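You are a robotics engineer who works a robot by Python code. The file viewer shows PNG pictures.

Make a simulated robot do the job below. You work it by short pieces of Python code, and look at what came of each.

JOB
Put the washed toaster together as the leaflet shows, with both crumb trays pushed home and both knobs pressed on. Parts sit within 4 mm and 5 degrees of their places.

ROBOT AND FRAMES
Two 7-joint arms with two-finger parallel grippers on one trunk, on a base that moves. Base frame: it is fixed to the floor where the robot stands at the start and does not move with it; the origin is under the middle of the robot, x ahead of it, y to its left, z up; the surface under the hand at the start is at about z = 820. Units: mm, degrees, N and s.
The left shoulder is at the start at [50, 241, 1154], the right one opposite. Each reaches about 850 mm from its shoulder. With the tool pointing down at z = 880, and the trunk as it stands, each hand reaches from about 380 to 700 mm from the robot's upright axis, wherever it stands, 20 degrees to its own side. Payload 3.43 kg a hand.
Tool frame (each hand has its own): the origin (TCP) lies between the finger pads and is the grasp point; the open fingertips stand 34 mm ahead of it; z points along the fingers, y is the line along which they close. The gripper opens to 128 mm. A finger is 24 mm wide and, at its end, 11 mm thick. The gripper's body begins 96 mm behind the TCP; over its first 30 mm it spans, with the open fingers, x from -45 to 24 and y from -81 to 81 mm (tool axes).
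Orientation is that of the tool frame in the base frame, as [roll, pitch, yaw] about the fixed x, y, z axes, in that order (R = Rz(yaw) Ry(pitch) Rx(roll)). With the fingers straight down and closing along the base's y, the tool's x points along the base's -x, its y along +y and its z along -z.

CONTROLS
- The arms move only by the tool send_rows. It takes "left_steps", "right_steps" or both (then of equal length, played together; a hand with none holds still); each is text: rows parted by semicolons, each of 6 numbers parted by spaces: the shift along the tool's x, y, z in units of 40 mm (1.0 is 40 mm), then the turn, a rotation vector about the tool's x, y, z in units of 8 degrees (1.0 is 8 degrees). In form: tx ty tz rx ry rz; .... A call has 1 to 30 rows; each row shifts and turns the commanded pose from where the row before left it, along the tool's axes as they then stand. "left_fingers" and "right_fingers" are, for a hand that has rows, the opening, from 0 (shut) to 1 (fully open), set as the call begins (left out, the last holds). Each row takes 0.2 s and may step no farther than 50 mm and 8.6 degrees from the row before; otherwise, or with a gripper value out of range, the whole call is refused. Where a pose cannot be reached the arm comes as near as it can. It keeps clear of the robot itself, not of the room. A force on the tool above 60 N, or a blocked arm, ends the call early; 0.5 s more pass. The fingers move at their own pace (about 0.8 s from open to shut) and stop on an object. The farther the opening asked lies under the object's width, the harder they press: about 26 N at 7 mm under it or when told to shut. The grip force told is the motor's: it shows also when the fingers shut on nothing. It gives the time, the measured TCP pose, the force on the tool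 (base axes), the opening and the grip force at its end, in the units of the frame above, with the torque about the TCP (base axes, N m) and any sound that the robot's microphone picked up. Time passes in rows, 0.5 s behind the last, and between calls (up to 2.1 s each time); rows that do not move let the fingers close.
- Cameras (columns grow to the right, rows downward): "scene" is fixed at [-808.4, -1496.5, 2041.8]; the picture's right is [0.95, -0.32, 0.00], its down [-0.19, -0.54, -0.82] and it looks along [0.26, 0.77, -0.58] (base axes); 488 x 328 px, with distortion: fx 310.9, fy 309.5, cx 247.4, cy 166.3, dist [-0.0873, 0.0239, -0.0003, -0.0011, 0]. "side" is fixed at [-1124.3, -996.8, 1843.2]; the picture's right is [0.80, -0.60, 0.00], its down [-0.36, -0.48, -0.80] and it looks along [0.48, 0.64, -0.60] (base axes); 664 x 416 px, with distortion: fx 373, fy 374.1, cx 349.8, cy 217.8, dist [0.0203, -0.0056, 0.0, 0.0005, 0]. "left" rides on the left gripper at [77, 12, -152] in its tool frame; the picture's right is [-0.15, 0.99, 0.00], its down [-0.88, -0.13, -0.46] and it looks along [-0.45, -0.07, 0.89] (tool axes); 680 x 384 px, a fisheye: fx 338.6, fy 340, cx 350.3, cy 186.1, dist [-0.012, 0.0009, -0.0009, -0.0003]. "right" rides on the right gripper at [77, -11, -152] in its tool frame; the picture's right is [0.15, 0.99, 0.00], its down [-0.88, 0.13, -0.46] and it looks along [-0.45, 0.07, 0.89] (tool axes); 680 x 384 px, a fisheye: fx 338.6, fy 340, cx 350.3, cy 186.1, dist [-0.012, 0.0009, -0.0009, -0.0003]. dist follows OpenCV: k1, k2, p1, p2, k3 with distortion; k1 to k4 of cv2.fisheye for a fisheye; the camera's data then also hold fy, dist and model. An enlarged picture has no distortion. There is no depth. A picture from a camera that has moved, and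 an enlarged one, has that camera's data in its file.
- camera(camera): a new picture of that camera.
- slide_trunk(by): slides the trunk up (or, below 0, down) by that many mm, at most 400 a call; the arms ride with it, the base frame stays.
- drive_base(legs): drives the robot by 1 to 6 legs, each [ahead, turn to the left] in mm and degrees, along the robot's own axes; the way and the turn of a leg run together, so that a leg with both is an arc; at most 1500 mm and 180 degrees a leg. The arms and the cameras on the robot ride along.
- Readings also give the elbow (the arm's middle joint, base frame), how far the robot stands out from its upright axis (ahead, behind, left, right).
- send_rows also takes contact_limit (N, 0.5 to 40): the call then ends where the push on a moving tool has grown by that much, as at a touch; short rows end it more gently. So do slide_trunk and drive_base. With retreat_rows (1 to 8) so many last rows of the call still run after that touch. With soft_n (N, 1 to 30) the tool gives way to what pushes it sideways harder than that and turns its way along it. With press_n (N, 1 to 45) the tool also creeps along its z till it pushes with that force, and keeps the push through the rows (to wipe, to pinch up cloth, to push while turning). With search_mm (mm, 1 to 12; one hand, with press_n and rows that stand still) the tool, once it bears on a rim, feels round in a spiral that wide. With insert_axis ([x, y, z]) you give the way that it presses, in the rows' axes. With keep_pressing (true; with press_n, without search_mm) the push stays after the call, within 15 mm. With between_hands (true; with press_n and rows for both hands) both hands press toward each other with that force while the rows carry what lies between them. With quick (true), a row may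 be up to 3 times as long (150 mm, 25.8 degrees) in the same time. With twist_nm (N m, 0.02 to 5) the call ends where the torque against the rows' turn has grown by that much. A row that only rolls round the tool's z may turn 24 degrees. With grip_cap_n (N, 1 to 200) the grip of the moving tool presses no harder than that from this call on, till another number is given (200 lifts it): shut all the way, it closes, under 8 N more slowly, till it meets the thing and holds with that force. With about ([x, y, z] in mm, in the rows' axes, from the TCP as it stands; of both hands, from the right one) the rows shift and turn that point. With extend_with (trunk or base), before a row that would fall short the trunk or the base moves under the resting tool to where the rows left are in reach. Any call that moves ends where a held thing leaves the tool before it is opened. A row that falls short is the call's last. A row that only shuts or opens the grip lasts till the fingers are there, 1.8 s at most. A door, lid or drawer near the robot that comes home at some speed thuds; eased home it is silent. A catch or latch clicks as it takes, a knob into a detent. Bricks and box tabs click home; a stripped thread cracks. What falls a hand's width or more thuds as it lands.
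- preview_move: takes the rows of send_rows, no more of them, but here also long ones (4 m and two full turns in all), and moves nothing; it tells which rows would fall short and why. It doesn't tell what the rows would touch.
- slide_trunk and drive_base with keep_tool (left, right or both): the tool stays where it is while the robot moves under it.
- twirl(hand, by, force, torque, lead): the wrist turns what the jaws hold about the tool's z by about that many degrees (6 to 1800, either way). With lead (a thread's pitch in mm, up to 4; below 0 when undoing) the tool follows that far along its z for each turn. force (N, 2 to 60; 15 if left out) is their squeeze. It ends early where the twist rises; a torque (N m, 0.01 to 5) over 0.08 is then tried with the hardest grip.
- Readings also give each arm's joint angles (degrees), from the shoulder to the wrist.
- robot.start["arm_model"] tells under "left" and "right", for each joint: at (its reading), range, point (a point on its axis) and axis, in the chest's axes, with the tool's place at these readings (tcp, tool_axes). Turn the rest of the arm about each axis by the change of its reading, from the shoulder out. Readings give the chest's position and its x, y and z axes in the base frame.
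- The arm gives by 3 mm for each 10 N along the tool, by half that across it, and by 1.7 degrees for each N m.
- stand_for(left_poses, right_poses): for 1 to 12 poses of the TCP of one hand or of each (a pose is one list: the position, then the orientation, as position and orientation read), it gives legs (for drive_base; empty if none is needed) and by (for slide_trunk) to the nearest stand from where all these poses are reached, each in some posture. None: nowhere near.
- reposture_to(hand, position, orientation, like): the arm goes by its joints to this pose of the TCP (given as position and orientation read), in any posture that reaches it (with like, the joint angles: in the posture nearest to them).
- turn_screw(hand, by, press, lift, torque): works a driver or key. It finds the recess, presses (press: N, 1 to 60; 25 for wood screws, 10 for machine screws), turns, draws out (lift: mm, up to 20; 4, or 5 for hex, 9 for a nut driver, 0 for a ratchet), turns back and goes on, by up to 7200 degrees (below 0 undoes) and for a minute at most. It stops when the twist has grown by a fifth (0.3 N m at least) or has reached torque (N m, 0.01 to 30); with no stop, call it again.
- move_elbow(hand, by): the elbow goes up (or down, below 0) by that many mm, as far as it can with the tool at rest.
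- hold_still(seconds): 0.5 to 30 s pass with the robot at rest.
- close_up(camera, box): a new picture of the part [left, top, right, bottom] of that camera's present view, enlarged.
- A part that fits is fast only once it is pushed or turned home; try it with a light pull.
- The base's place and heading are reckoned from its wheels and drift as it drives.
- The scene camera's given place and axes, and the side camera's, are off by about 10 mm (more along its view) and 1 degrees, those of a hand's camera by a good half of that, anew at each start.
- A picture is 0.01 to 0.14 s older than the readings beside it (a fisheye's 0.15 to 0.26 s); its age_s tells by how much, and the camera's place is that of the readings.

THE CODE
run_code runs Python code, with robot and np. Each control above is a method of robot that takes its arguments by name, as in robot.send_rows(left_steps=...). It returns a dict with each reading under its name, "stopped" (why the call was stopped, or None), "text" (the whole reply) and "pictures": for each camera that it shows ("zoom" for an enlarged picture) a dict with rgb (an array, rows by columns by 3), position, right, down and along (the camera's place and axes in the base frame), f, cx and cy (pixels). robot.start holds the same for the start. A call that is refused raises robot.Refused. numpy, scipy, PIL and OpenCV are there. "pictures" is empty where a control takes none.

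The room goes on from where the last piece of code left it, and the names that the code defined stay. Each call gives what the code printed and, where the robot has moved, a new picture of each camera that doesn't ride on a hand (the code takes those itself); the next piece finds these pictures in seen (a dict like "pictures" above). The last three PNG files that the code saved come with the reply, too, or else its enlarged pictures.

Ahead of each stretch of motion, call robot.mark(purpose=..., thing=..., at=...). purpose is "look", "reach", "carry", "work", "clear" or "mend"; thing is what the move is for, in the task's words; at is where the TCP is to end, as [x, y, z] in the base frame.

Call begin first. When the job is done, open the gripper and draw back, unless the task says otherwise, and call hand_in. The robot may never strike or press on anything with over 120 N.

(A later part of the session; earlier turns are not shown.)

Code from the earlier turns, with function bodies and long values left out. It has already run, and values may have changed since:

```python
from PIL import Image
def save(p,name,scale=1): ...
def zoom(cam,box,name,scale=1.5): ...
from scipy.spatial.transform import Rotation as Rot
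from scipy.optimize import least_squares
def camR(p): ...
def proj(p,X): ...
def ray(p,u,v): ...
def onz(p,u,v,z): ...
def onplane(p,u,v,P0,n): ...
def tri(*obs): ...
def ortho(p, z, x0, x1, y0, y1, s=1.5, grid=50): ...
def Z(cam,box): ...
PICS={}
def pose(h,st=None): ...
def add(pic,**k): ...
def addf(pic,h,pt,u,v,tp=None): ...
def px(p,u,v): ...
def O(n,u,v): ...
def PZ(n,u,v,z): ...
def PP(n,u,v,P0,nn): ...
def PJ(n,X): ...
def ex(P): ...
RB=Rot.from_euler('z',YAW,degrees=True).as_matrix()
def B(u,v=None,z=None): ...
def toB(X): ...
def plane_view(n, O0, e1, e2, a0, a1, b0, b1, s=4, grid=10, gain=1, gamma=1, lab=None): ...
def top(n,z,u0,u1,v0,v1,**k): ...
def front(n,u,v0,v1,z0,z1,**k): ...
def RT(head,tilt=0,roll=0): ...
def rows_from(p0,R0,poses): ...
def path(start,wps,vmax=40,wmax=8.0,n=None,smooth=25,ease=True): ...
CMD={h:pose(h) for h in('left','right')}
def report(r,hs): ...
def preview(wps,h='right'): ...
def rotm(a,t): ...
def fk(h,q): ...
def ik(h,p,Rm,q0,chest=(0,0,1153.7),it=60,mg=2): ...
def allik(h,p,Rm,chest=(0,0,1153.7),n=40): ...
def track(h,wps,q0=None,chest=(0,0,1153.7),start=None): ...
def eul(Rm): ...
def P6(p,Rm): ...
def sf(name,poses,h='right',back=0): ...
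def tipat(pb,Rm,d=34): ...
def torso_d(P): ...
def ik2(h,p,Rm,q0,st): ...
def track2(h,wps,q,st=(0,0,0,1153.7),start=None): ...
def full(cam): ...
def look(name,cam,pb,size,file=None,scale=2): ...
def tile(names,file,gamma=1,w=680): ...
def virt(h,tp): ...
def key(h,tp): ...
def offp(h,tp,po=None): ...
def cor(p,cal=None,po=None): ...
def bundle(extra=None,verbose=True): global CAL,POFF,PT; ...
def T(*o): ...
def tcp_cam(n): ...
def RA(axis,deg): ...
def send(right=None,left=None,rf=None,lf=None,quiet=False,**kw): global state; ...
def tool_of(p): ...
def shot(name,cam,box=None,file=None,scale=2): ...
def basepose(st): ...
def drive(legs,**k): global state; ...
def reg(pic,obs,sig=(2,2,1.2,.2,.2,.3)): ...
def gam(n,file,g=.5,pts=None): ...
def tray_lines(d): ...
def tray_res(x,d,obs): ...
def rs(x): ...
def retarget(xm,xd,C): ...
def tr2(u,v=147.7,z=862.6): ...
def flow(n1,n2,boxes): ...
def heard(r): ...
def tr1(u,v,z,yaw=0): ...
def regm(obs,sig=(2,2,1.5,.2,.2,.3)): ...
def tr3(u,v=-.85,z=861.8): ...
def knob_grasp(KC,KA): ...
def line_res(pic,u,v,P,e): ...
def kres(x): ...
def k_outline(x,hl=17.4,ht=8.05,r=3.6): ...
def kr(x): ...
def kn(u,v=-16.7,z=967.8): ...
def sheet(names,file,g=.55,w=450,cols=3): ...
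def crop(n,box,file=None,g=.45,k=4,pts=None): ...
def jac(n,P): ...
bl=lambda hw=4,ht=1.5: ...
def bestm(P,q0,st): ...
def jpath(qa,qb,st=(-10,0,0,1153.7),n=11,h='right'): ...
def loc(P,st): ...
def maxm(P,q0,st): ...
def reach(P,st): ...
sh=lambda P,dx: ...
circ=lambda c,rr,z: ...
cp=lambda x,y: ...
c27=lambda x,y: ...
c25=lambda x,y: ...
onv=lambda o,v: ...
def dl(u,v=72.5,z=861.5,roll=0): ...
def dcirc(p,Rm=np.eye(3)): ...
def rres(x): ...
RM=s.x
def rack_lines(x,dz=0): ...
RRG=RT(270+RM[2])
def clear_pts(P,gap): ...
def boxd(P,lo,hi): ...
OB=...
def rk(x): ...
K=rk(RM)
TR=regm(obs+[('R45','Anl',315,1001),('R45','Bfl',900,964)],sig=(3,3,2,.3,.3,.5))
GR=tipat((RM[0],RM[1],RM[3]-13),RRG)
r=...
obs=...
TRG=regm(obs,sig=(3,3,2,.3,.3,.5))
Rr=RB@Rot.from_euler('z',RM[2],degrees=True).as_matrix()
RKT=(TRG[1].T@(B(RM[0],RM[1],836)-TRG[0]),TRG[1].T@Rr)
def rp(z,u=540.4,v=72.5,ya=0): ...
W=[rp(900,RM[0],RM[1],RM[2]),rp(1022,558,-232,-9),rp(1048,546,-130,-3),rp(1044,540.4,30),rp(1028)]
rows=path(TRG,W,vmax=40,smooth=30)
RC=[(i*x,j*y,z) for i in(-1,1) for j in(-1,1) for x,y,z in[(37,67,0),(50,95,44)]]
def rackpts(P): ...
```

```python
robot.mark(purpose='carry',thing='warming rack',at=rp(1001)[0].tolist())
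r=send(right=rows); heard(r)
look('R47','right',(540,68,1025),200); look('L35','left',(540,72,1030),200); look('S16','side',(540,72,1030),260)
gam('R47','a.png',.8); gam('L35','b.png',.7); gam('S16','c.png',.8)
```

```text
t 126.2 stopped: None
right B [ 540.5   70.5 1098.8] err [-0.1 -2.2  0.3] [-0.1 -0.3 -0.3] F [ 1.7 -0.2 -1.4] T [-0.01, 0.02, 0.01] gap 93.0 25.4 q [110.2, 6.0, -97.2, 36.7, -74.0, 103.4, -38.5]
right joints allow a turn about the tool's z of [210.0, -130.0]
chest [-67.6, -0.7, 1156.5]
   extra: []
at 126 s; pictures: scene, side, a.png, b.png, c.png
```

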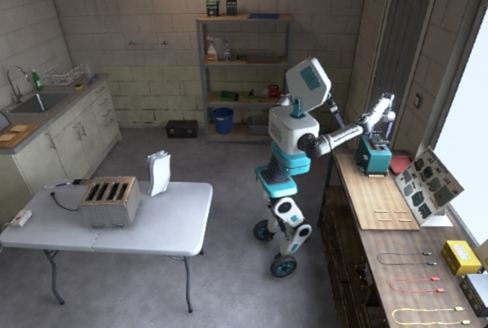

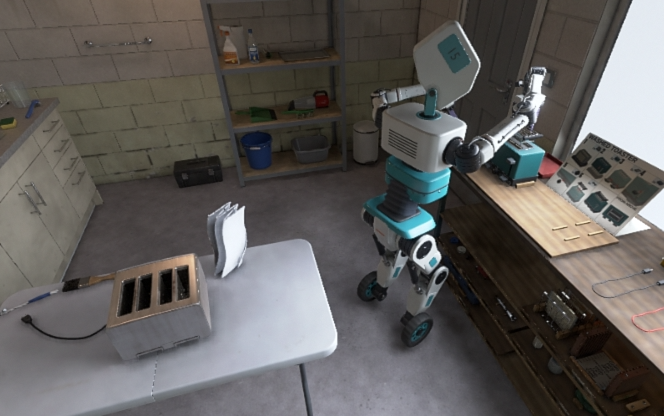

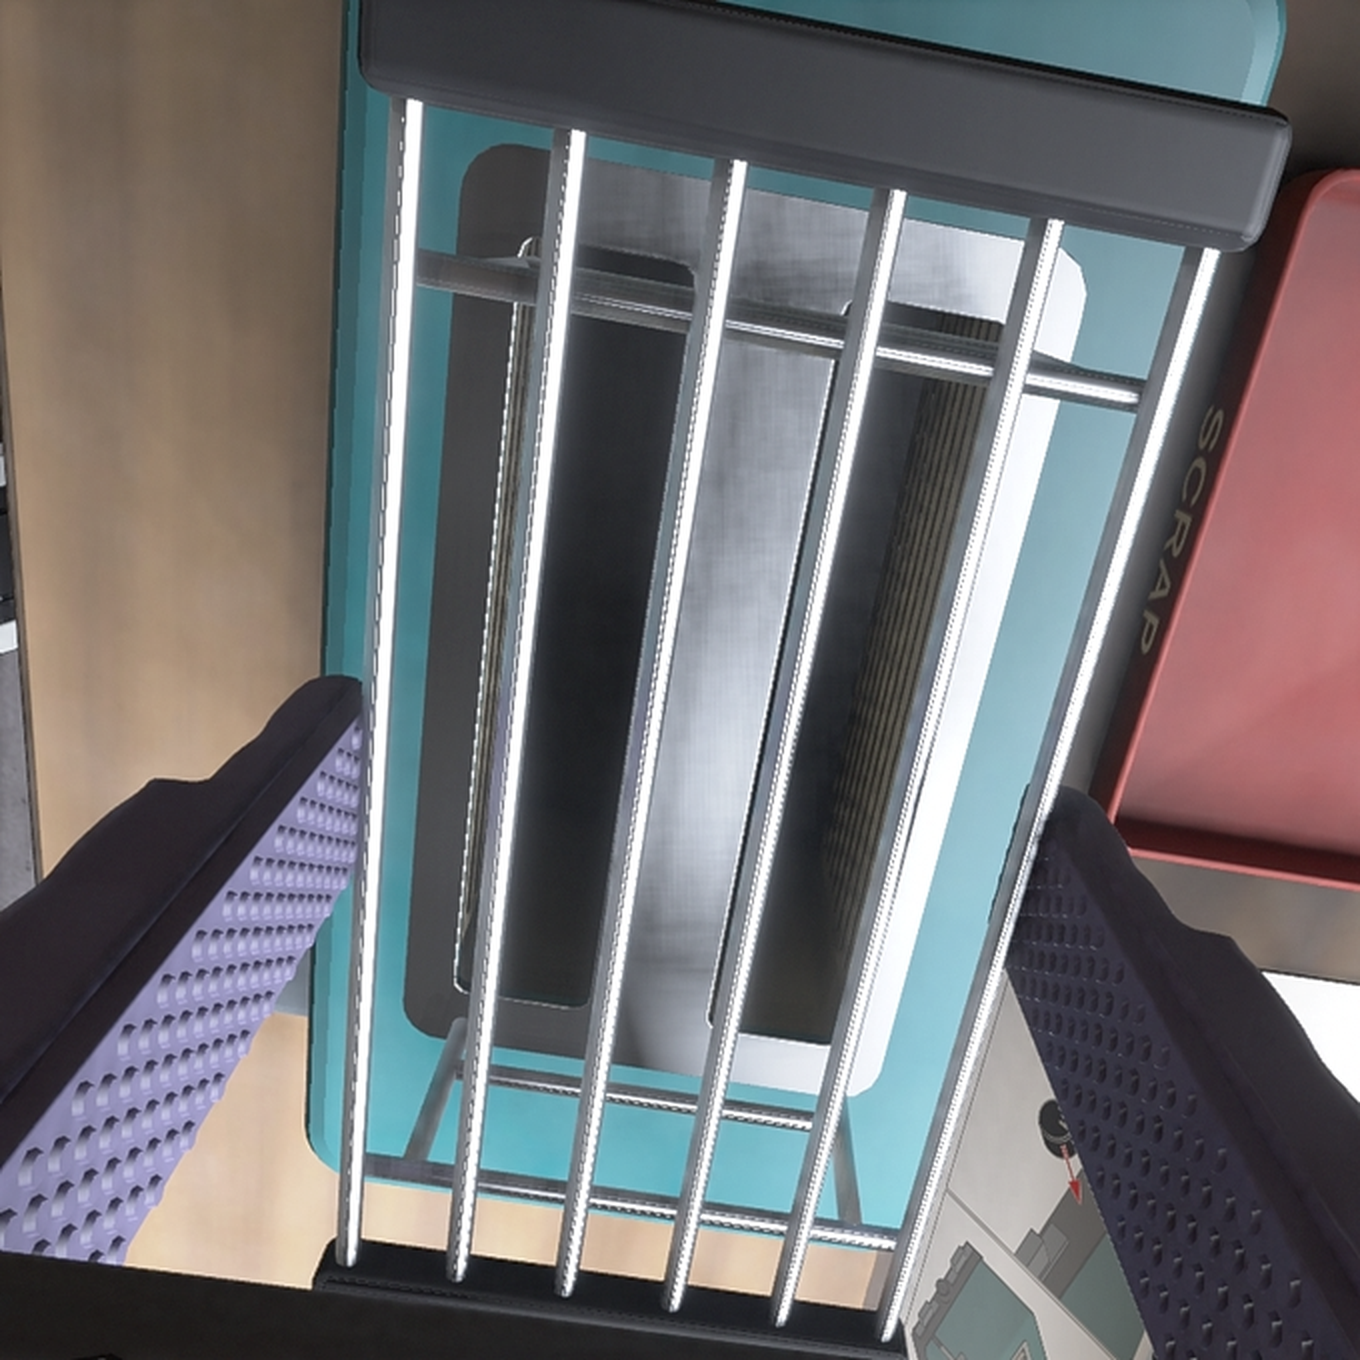

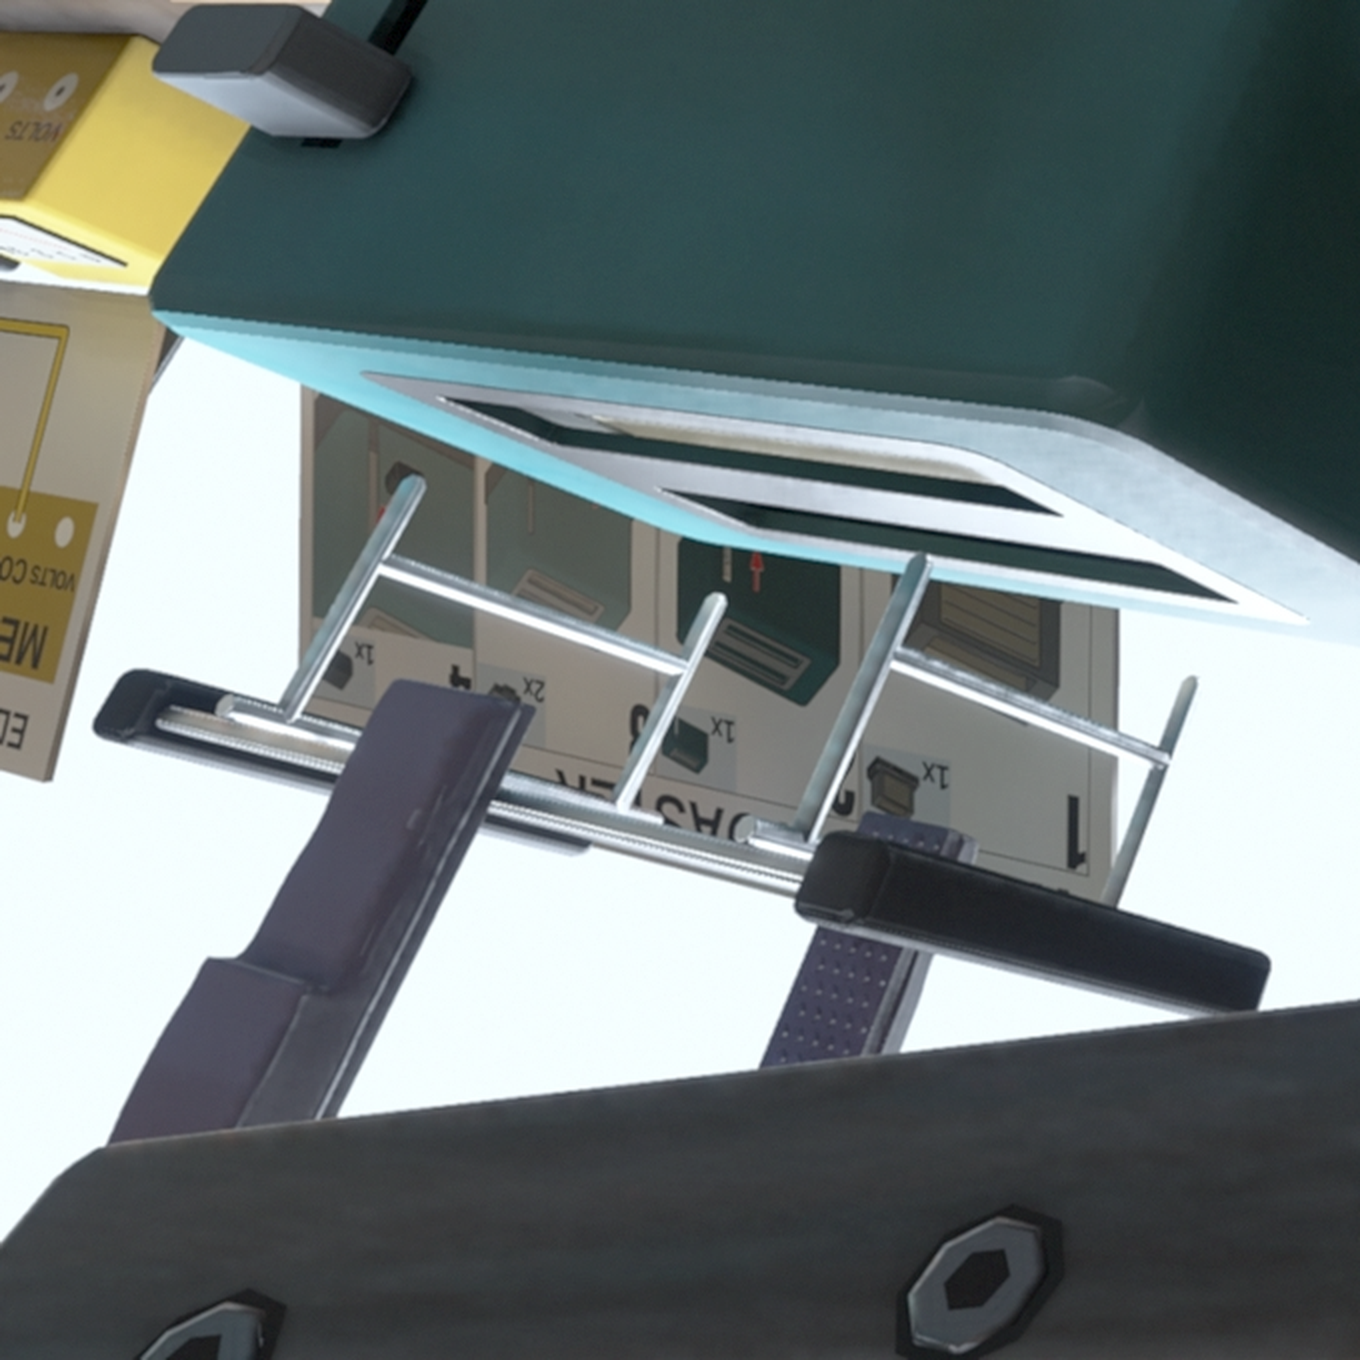

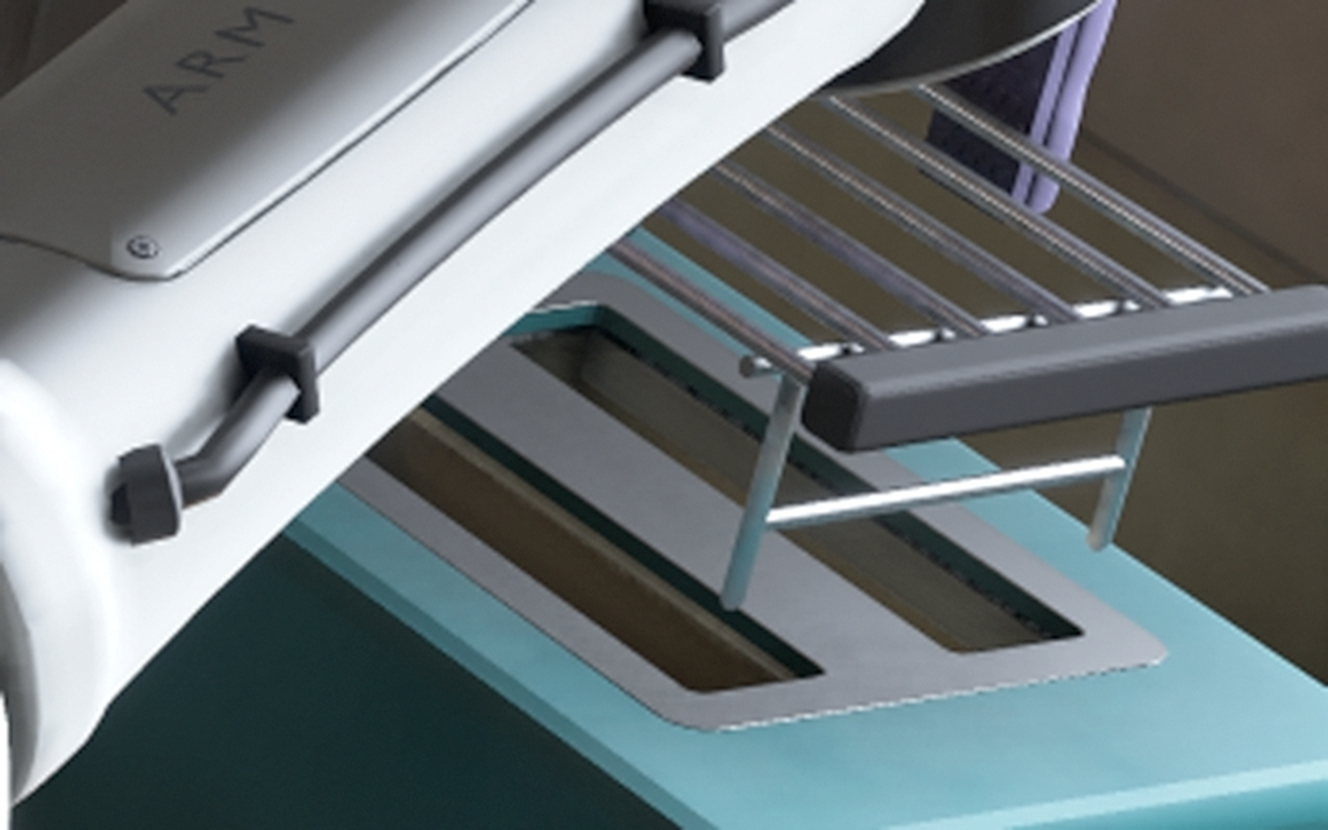

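```python
def slot_lines(t):
    cu,cv,ya,z,ho,hi,hl=t; s=np.array([np.cos(np.radians(ya)),np.sin(np.radians(ya)),0]); l=np.array([-s[1],s[0],0]); c=np.array([cu,cv,z])
    return dict(no=[c-ho*s,l],ni=[c-hi*s,l],fi=[c+hi*s,l],fo=[c+ho*s,l],eL=[c+hl*l,s],eR=[c-hl*l,s])
def rack_geo(p,d):
    Rm=Rot.from_euler('xyz',p[3:],degrees=True).as_matrix(); s,l,z=Rm.T; c=np.array(p[:3]); zr,hw,ll,lw,zl,zu=d
    G=dict(near=[c-hw*s+zr*z,l],far=[c+hw*s+zr*z,l],uL=[c+ll*l+zu*z,s],uR=[c-ll*l+zu*z,s],lR=[c-ll*l+zl*z,s],lL=[c+ll*l+zl*z,s],gRn=[c-ll*l-lw*s,z],gRf=[c-ll*l+lw*s,z],gLn=[c+ll*l-lw*s,z],gLf=[c+ll*l+lw*s,z])
    for k in('Rn','Rf','Ln','Lf'): G['t'+k]=G['g'+k][0]
    return G
D0=np.array([RM[3]-836,RM[4],RM[5],RM[6],RM[7]-836,RM[8]-836])
def jointfit(OBS,p0,t0=(540.4,72.5,0,1015.5,39.6,12,69.5),d0=D0,dsig=.5,tsig=(1,1,.3,.7,1,1,1)):
    pics=list(OBS); base={n:cor(n) for n in pics}
    def res(x,show=False):
        p,d,t=x[:6],x[6:12],x[12:19]; G={**rack_geo(p,d),**slot_lines(t)}; r=[]; pr=[]
        for i,n in enumerate(pics):
            o=x[19+6*i:25+6*i]; q=dict(base[n]); q['position']=q['position']+o[:3]; Rn=camR(q)@Rot.from_rotvec(np.radians(o[3:])).as_matrix().T; q['right'],q['down'],q['along']=Rn
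            c=toB(q['position']); sg=.2 if q['cam']=='right' else .3; pr+=list(o/np.array([2,2,2,.25,.25,.25] if q['cam'] in('left','right') else [4,4,4,.15,.15,.15]))
            for k,pts in OBS[n].items():
                for u,v in pts:
                    rd=toB(ray(q,*px(q,u,v))); rd=rd/np.linalg.norm(rd)
                    if k[0]=='t': e=list(np.cross(G[k]-c,rd))
                    else: nn=np.cross(rd,G[k][1]); e=[(G[k][0]-c)@nn/np.linalg.norm(nn)]
                    if show and np.abs(e).max()>.5: print('  ',n,k,(u,v),np.round(e,2))
                    r+=[a_/sg for a_ in e]
        return np.r_[r,pr,(d-d0)/dsig,(t-np.array(t0))/np.array(tsig)]
    s=least_squares(res,np.r_[p0,d0,t0,np.zeros(6*len(pics))]); x=s.x; res(x,True)
    cov=np.linalg.inv(s.jac.T@s.jac); A=np.zeros((3,len(x))); A[0,0]=A[1,1]=A[2,5]=1; A[0,12]=A[1,13]=A[2,14]=-1
    np.set_printoptions(precision=2,suppress=True); print('rack',x[:6],'dims',x[6:12]); print('slots',x[12:19]); print('offset u,v,yaw',A@x,'+-',np.sqrt(np.diag(A@cov@A.T)),'feet over plate %.1f'%(x[2]-x[15]),'rms %.2f'%np.sqrt(np.mean(s.fun**2))); np.set_printoptions(precision=1,suppress=True)
    return x
OBS={'R47':dict(no=[(514,320),(485,650),(457,965)],eL=[(600,246),(675,261),(890,303),(995,321)],eR=[(505,998),(570,1005),(745,1033),(825,1044)],fi=[(832,365),(775,690),(712,1005)],
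        near=[(407,105),(348,1255)],far=[(1203,255),(888,1330)],uL=[(420,270),(1135,394)],uR=[(368,1168),(893,1241)],lR=[(495,1076),(808,1120)],gRn=[(459,1025),(418,1152)],gRf=[(849,1215)]),
     'L35':dict(no=[(450,399),(955,451)],ni=[(565,446),(1055,514)],fi=[(665,490),(1150,563)],fo=[(760,529),(1232,601)],eL=[(995,470),(1058,513),(1175,572),(1234,600)],eR=[(445,400),(550,441),(665,491),(748,526)],
        tRn=[(417,476)],tRf=[(718,593)],tLn=[(923,552)],tLf=[(1191,676)],gRn=[(292,705)],gRf=[(625,800)],gLn=[(809,826)],gLf=[(1111,898)],lR=[(390,568),(680,668)],lL=[(900,661),(1160,759)]),
     'S16':dict(tRn=[(731,610)],tRf=[(1097,550)],gRn=[(790,385)],gRf=[(1139,412)],lR=[(772,518),(1120,463)],no=[(375,463),(682,686)],ni=[(440,400),(820,669)],fi=[(518,350),(950,649)],fo=[(608,311),(1078,628)],eR=[(708,692),(818,675),(968,653),(1078,634)],eL=[(530,312),(592,306)])}
X=jointfit(OBS,[540,72,1028,0,0,0])
```

```text
L35 no (955, 451) [1.5]
   L35 fi (1150, 563) [-0.6]
   L35 eL (995, 470) [1.]
   L35 eL (1058, 513) [-0.6]
   L35 eL (1175, 572) [-0.6]
   L35 gRf (625, 800) [0.7]
   L35 gLn (809, 826) [0.6]
   S16 tRn (731, 610) [-0.6  0.3 -0.3]
   S16 gRn (790, 385) [0.6]
rack [ 541.51   70.92 1029.78   -0.1    -0.11   -0.21] dims [50.03 45.34 66.35 36.59 16.36 46.74]
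slots [ 540.42   72.02   -0.23 1014.89   39.44   12.94   69.65]
offset u,v,yaw [ 1.09 -1.1   0.02] +- [0.2  0.18 0.09] feet over plate 14.9 rms 1.09
at 126 s; pictures: none, as the robot has not moved
```

```python
C=CMD['right']; d=B(-1.1,1.1,0); R0=C
rows=[(C[0]+d*min(1,i/2)+B(0,0,-z),C[1]) for i,z in enumerate([4,8,12,15,18,21,24,26.5,28.5,30,31.2,32.4,33.6],1)]
r=send(right=rows,contact_limit=3.5); heard(r)
print('descent',C[0][2]-pose('right')[0][2])
look('R48','right',(540,68,1015),200); look('L36','left',(540,72,1020),200); look('S17','side',(540,72,1020),260)
gam('R48','a.png',.8); gam('L36','b.png',.7); gam('S17','c.png',.8)
```

```text
t 128.9 stopped: stopped in row 11 (right hand): the force on the tool changed by as much as was asked; the commanded pose now lies on the row's line, as far along as the tool got
right B [ 540.2   72.  1069.8] err [ 0.7 -1.8  0. ] [-0.1 -0.3 -0.3] F [ 0.6 -0.2  0.3] T [0.01, 0.03, 0.02] gap 93.0 25.8 q [107.9, 8.4, -97.5, 42.4, -74.6, 100.2, -35.6]
right joints allow a turn about the tool's z of [210.0, -130.0]
stopped in row 11 (right hand) the force on the tool changed by as much as was asked; the commanded pose now lies on the row's line, as far along as the tool got
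chest [-67.7, -0.7, 1156.5]
   extra: ["stopped in row 11 (right hand): the force on the tool changed by as much as was asked; the commanded pose now lies on the row's line, as far along as the tool got"]
descent 28.702177582664262
at 129 s; pictures: scene, side, a.png, b.png, c.png
```

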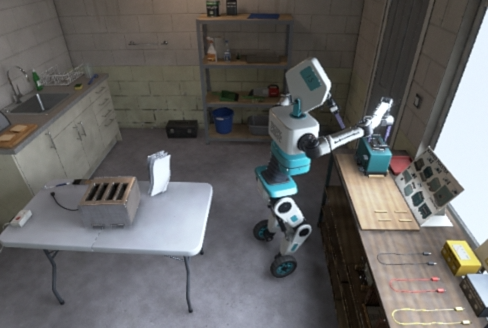

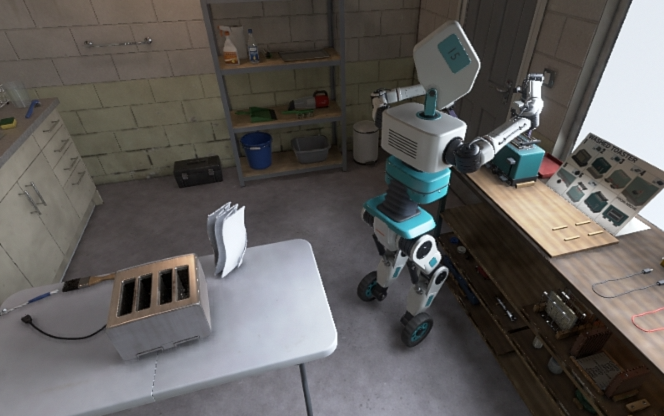

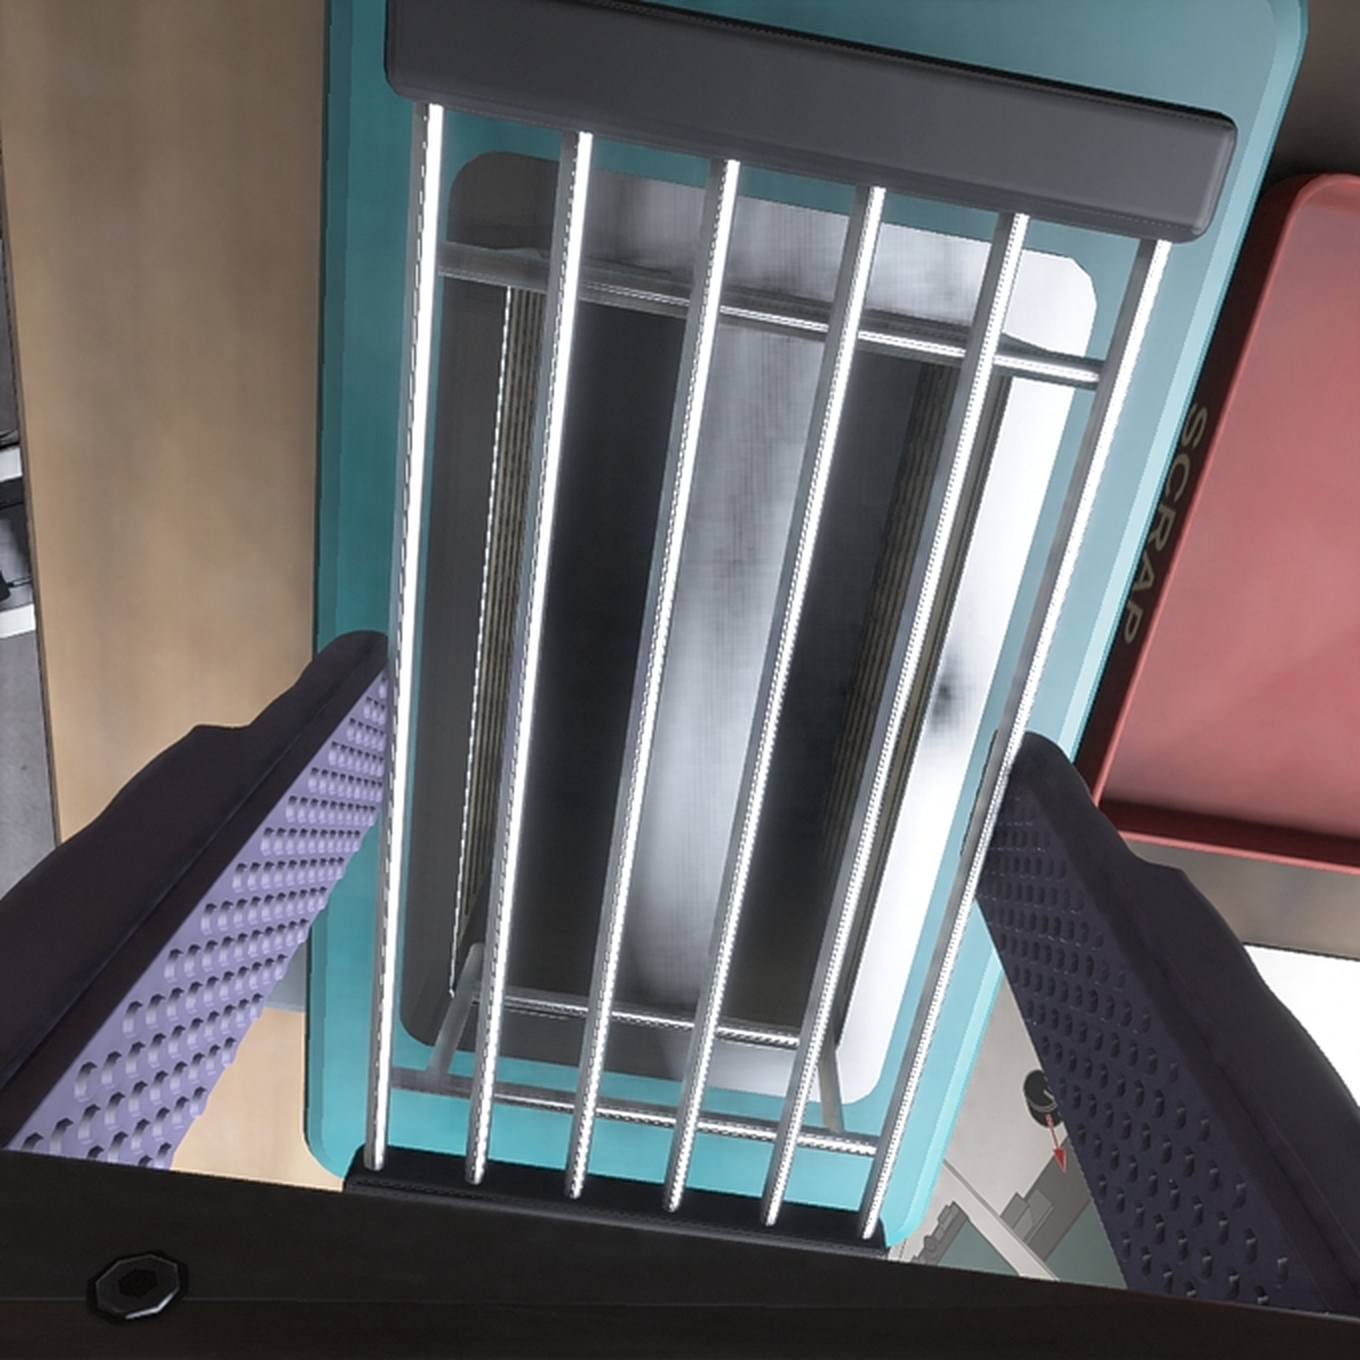

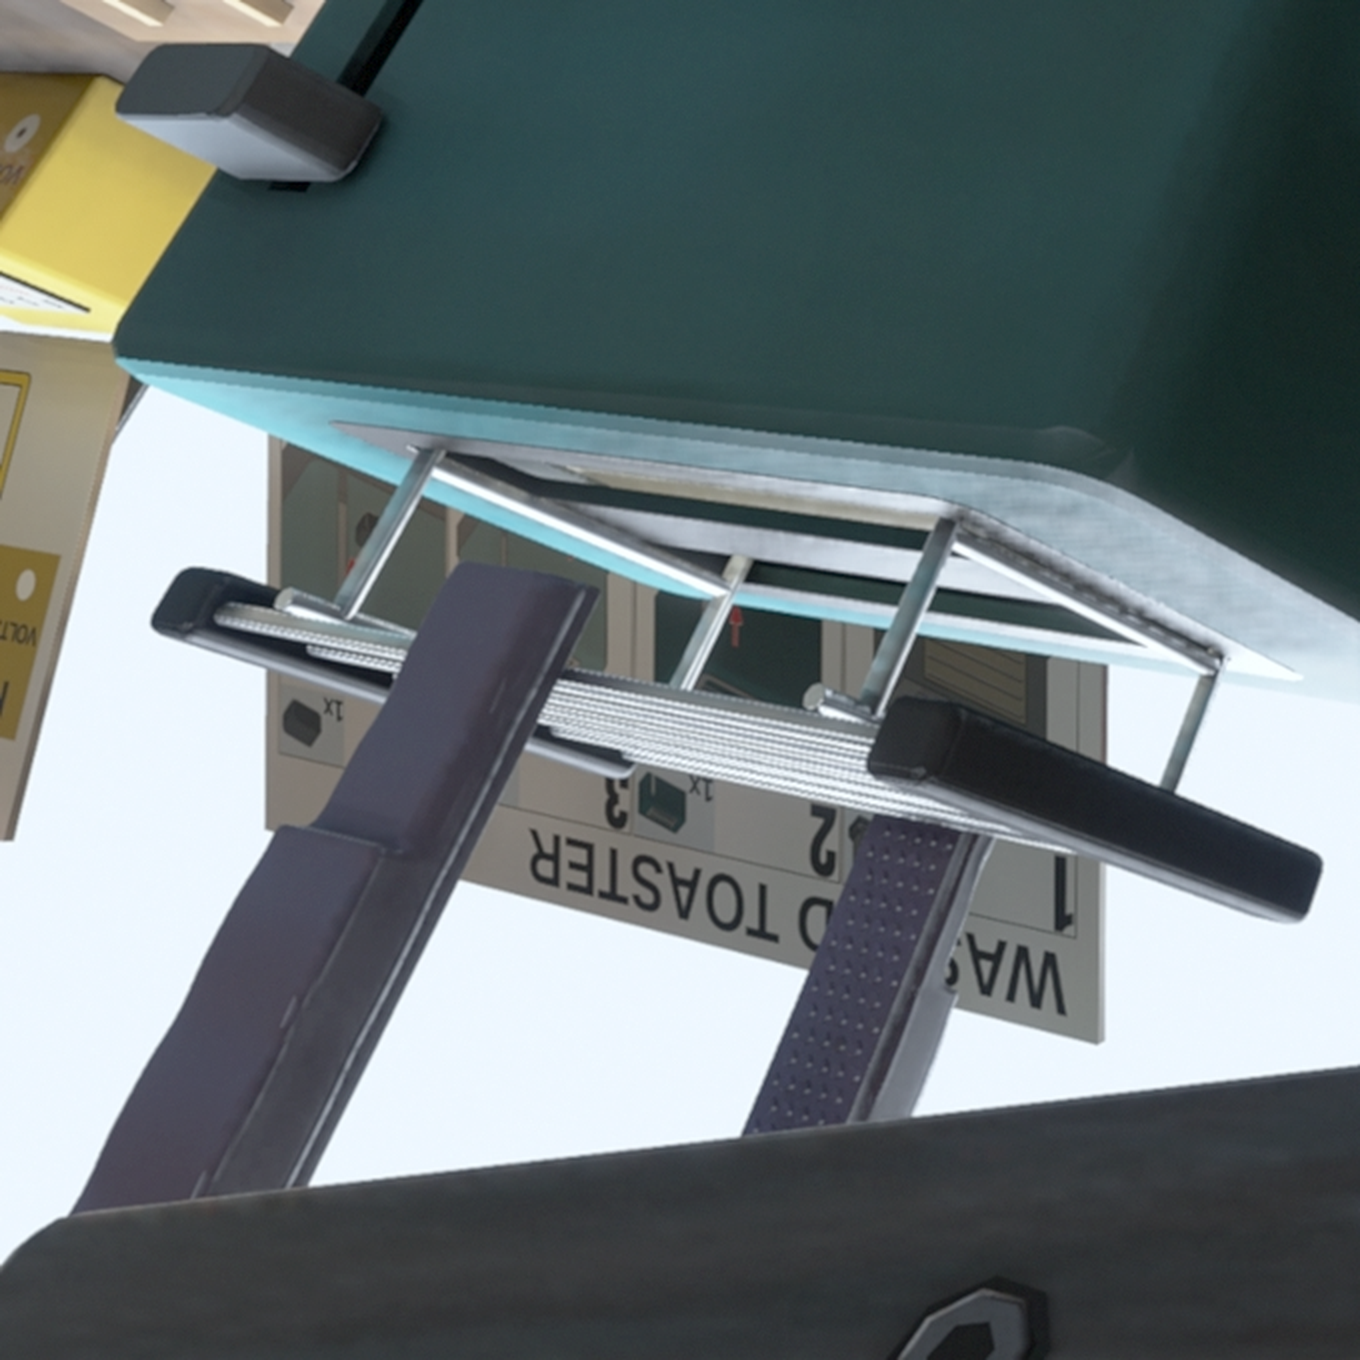

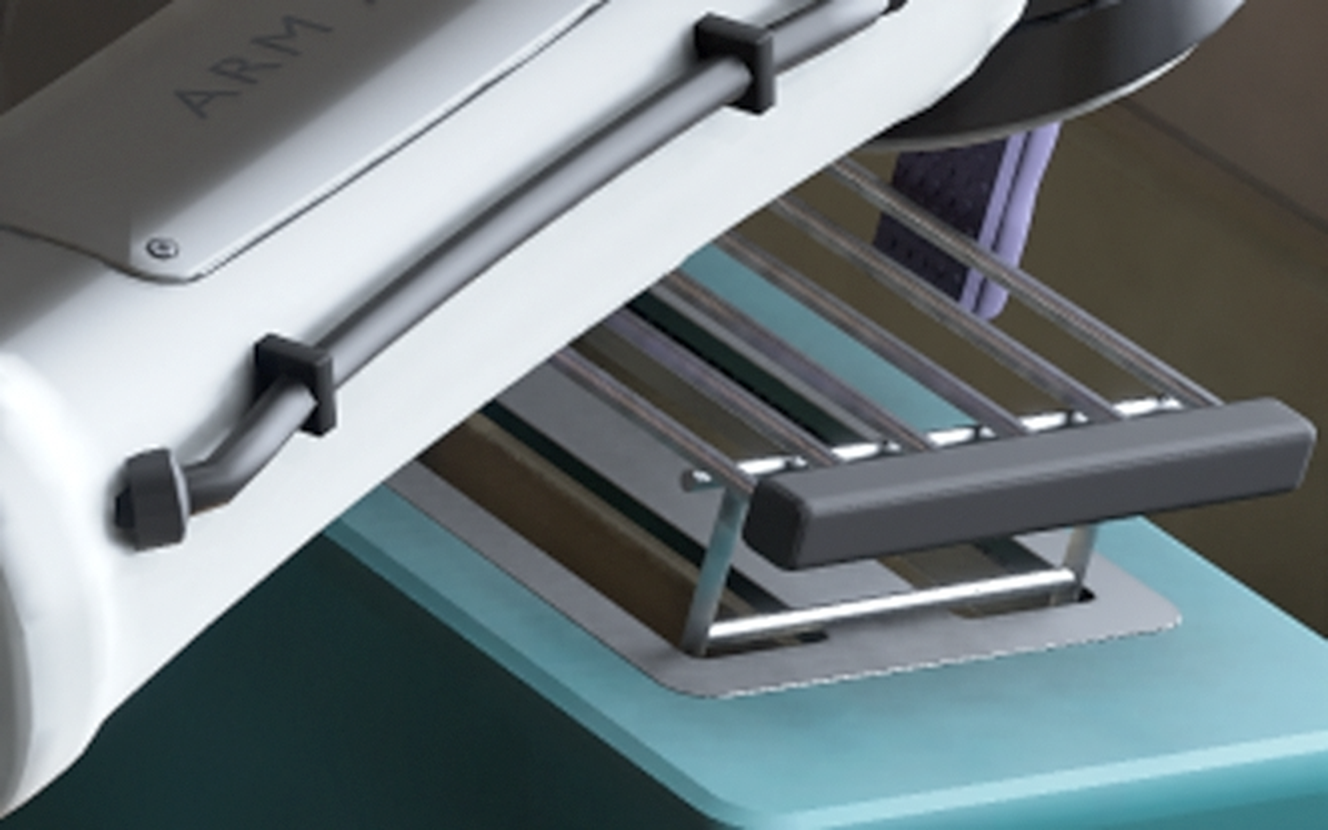

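```python
OBS2={'R48':dict(no=[(508,295),(482,650),(452,985)],fo=[(1006,385),(925,700),(835,1040)],near=[(429,110),(374,1160)],far=[(1156,247),(868,1230)],uL=[(445,260),(1098,373)],uR=[(395,1078),(872,1144)],lR=[(505,1001),(795,1036)],gRn=[(476,950),(440,1066)],gRf=[(834,1125)]),
      'L36':dict(no=[(480,453),(850,494)],ni=[(560,499),(900,543)],fi=[(760,560),(900,580)],fo=[(780,590),(1140,645)],gRn=[(432,458),(345,608)],gRf=[(738,565),(682,682)],gLn=[(946,525),(871,706)],gLf=[(1209,682),(1171,785)],lR=[(440,466),(722,583)],lL=[(962,538),(1208,662)]),
      'S17':dict(gRn=[(694,645),(733,505)],gRf=[(1083,532),(1072,585)],lR=[(715,632),(1070,578)],no=[(425,462),(670,643)],ni=[(497,400),(700,545)],eR=[(710,656),(822,641),(970,616),(1088,600)])}
X2=jointfit(OBS2,[540.4,72,1000.5,0,0,0],t0=X[12:19],d0=X[6:12],dsig=.2,tsig=(1,1,.3,.7,.2,.2,.2))
print('lower bar underside over plate %.1f'%(X2[2]+X2[10]-1.75-X2[15]))
```

```text
R48 uR (395, 1078) [0.5]
   R48 lR (505, 1001) [-0.7]
   L36 no (850, 494) [0.9]
rack [540.24  72.95 999.76   0.04   0.25  -0.28] dims [50.07 45.42 66.44 36.52 16.59 46.46]
slots [ 540.52   71.8    -0.37 1014.28   39.41   12.98   69.66]
offset u,v,yaw [-0.28  1.15  0.09] +- [0.15 0.53 0.1 ] feet over plate -14.5 rms 0.99
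lower bar underside over plate 0.3
at 129 s; pictures: none, as the robot has not moved
```

```python
C=CMD['right']
END=(B(385,-130,1125),RT(255))
rows=[C]*3+path(C,[(C[0]+B(0,0,42),C[1]),(B(490,25,1128),RT(267)),END],vmax=40,smooth=14); print(len(rows))
print([np.round(toB(P[0])).tolist() for P in rows])
pv=preview(rows)
if 'every row' in pv['text']:
    robot.mark(purpose='clear',thing='warming rack',at=END[0].tolist())
    r=send(right=rows,rf=116); heard(r)
    look('L37','left',(520,72,950),330); look('S18','side',(520,72,950),520); look('C8','scene',(520,72,950),520)
    Image.fromarray(((PICS['L37']['rgb']/255)**.6*255).astype(np.uint8)).resize((1360,1360),Image.LANCZOS).rotate(200).save('a.png'); gam('S18','b.png',.7); gam('C8','c.png',.7)
```

```text
13
[[540.0, 74.0, 1070.0], [540.0, 74.0, 1070.0], [540.0, 74.0, 1070.0], [540.0, 74.0, 1082.0], [536.0, 71.0, 1110.0], [513.0, 47.0, 1121.0], [488.0, 22.0, 1127.0], [468.0, -7.0, 1127.0], [448.0, -37.0, 1127.0], [428.0, -66.0, 1126.0], [408.0, -96.0, 1126.0], [392.0, -120.0, 1125.0], [385.0, -130.0, 1125.0]]
every row is in reach
t 132.1 stopped: None
right B [ 383.8 -131.1 1124. ] err [-1.2 -1.1 -1. ] [-0. -0. -0.] F [-0.4  0.7  0.5] T [0.0, -0.03, 0.0] gap 115.8 0.1 q [123.0, 55.1, -92.0, 108.1, -63.5, 107.4, 2.0]
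right joints allow a turn about the tool's z of [190.0, -170.0]
chest [-67.6, -0.6, 1157.7]
   extra: []
at 132 s; pictures: scene, side, a.png, b.png, c.png
```

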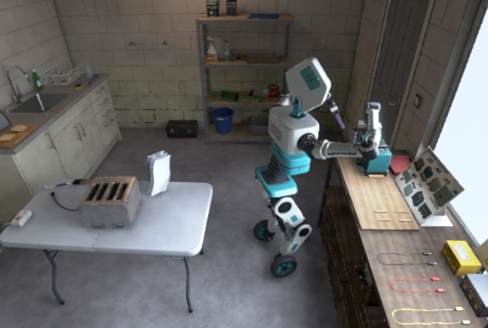

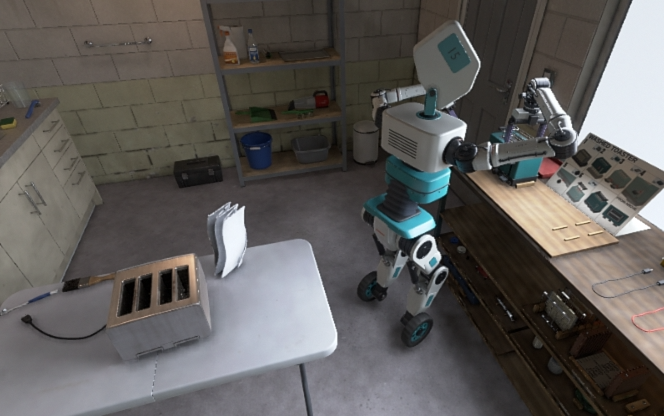

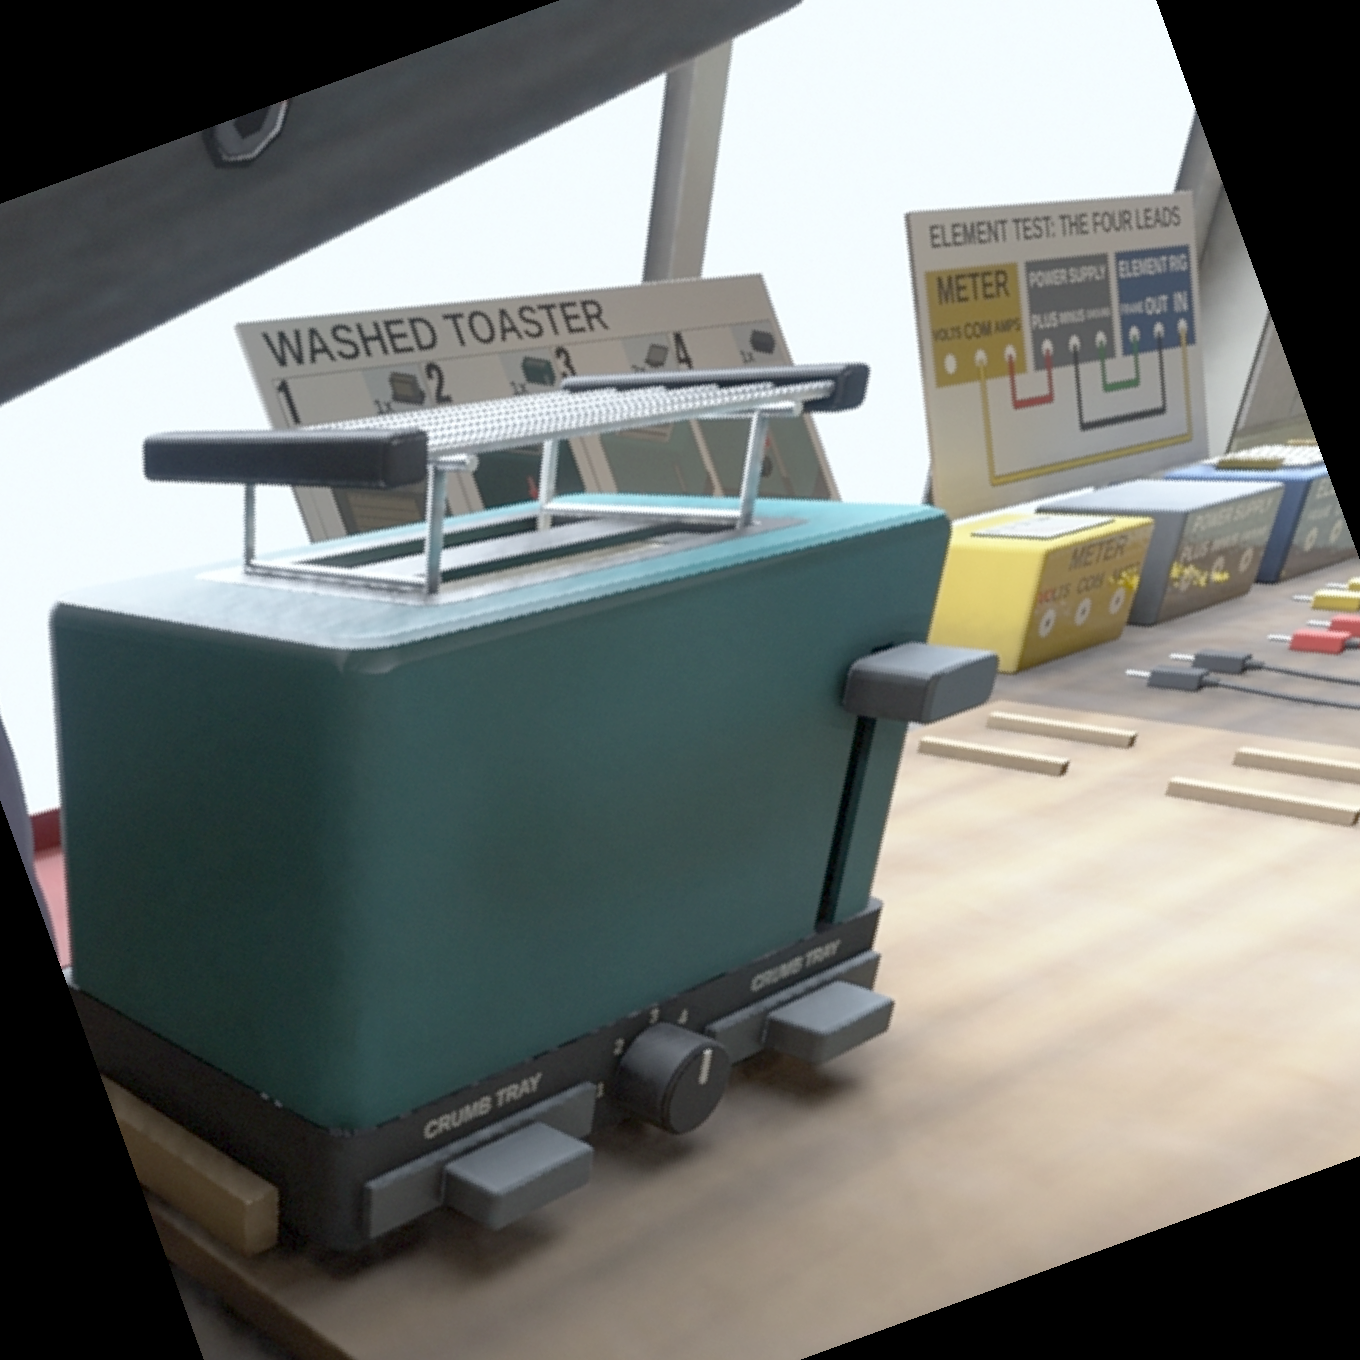

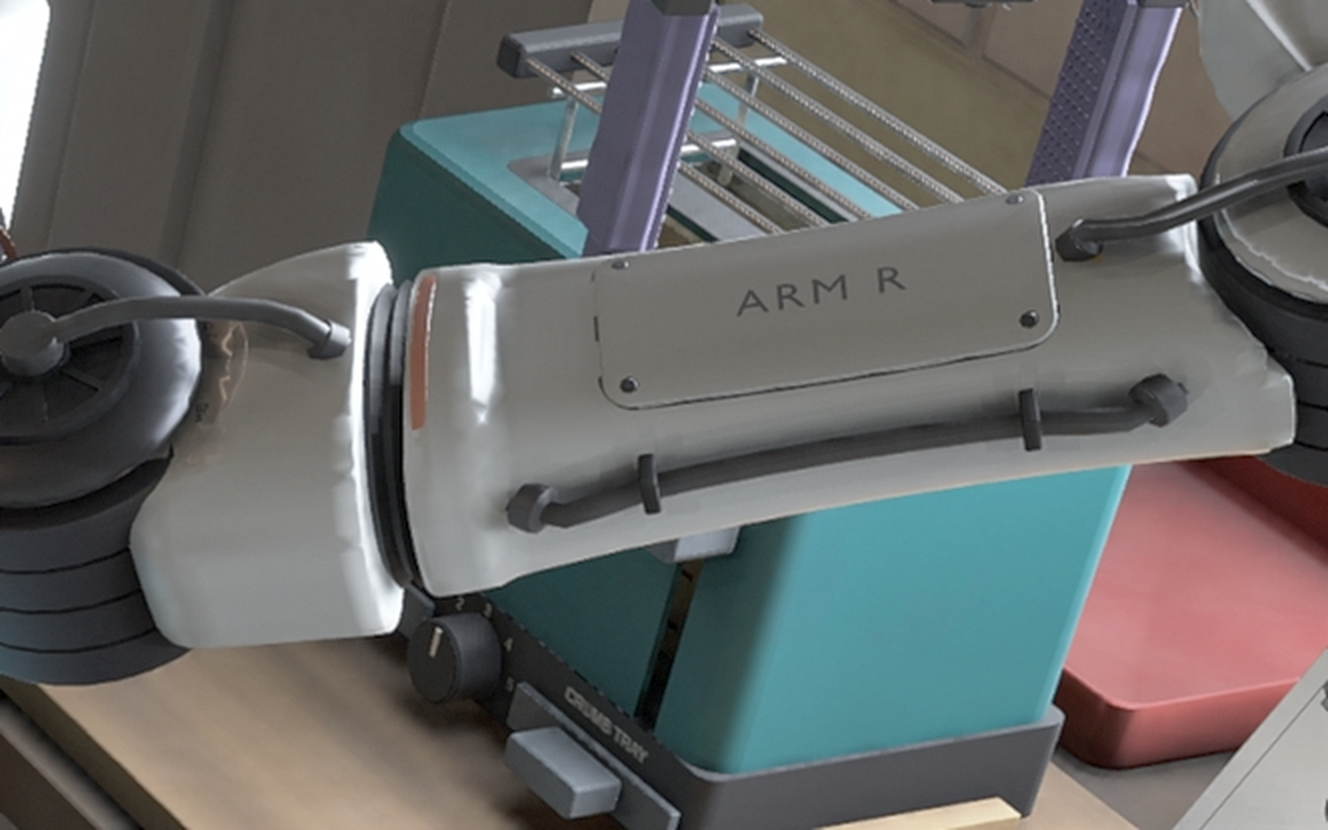

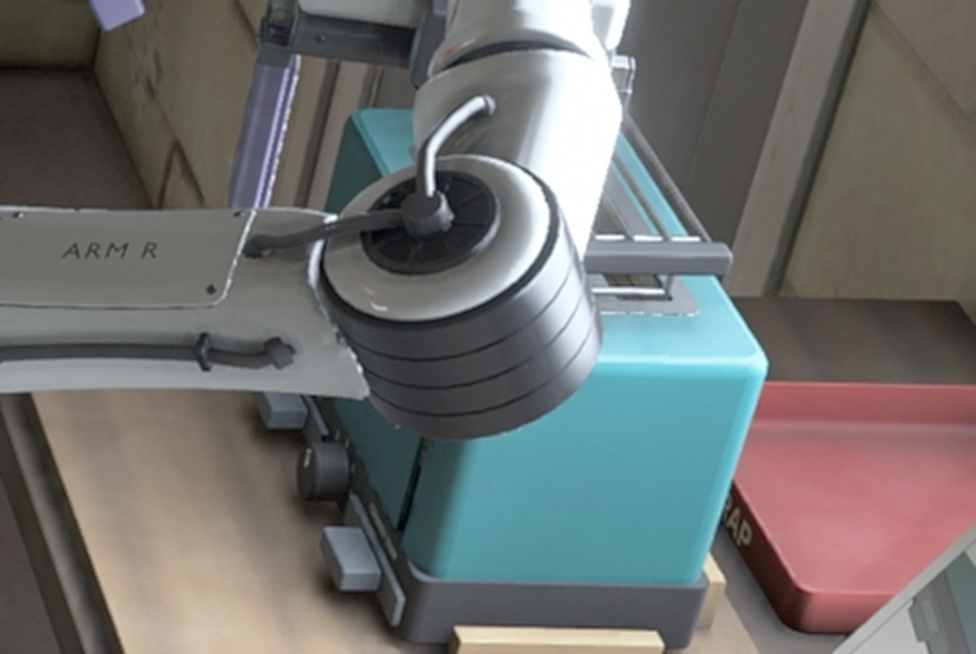

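```python
look('L38','left',(540,72,1020),200); look('L39','left',(460,72.5,880),200)
print('rack vs. shell, px (about 3.3 px a mm)'); flow('L36','L38',[(430,335,520,400),(50,10,200,100),(70,275,140,325)])
print('front vs. print, px'); flow('L34','L39',[(205,295,335,370),(350,280,465,385),(485,260,630,345),(505,350,630,385),(28,530,178,618)])
gam('L38','a.png',.7); gam('L39','b.png',.5)
```

```text
rack vs. shell, px (about 3.3 px a mm)
shift px -2.30 2.19 score 0.96
shift px -3.42 0.84 score 1.00
shift px -3.37 2.48 score 0.99
front vs. print, px
shift px 2.27 -0.18 score 1.00
shift px 2.04 -0.27 score 0.99
shift px 2.11 -0.27 score 0.99
shift px 1.87 -0.30 score 0.98
shift px 2.66 -0.53 score 0.94
at 132 s; pictures: a.png, b.png
```

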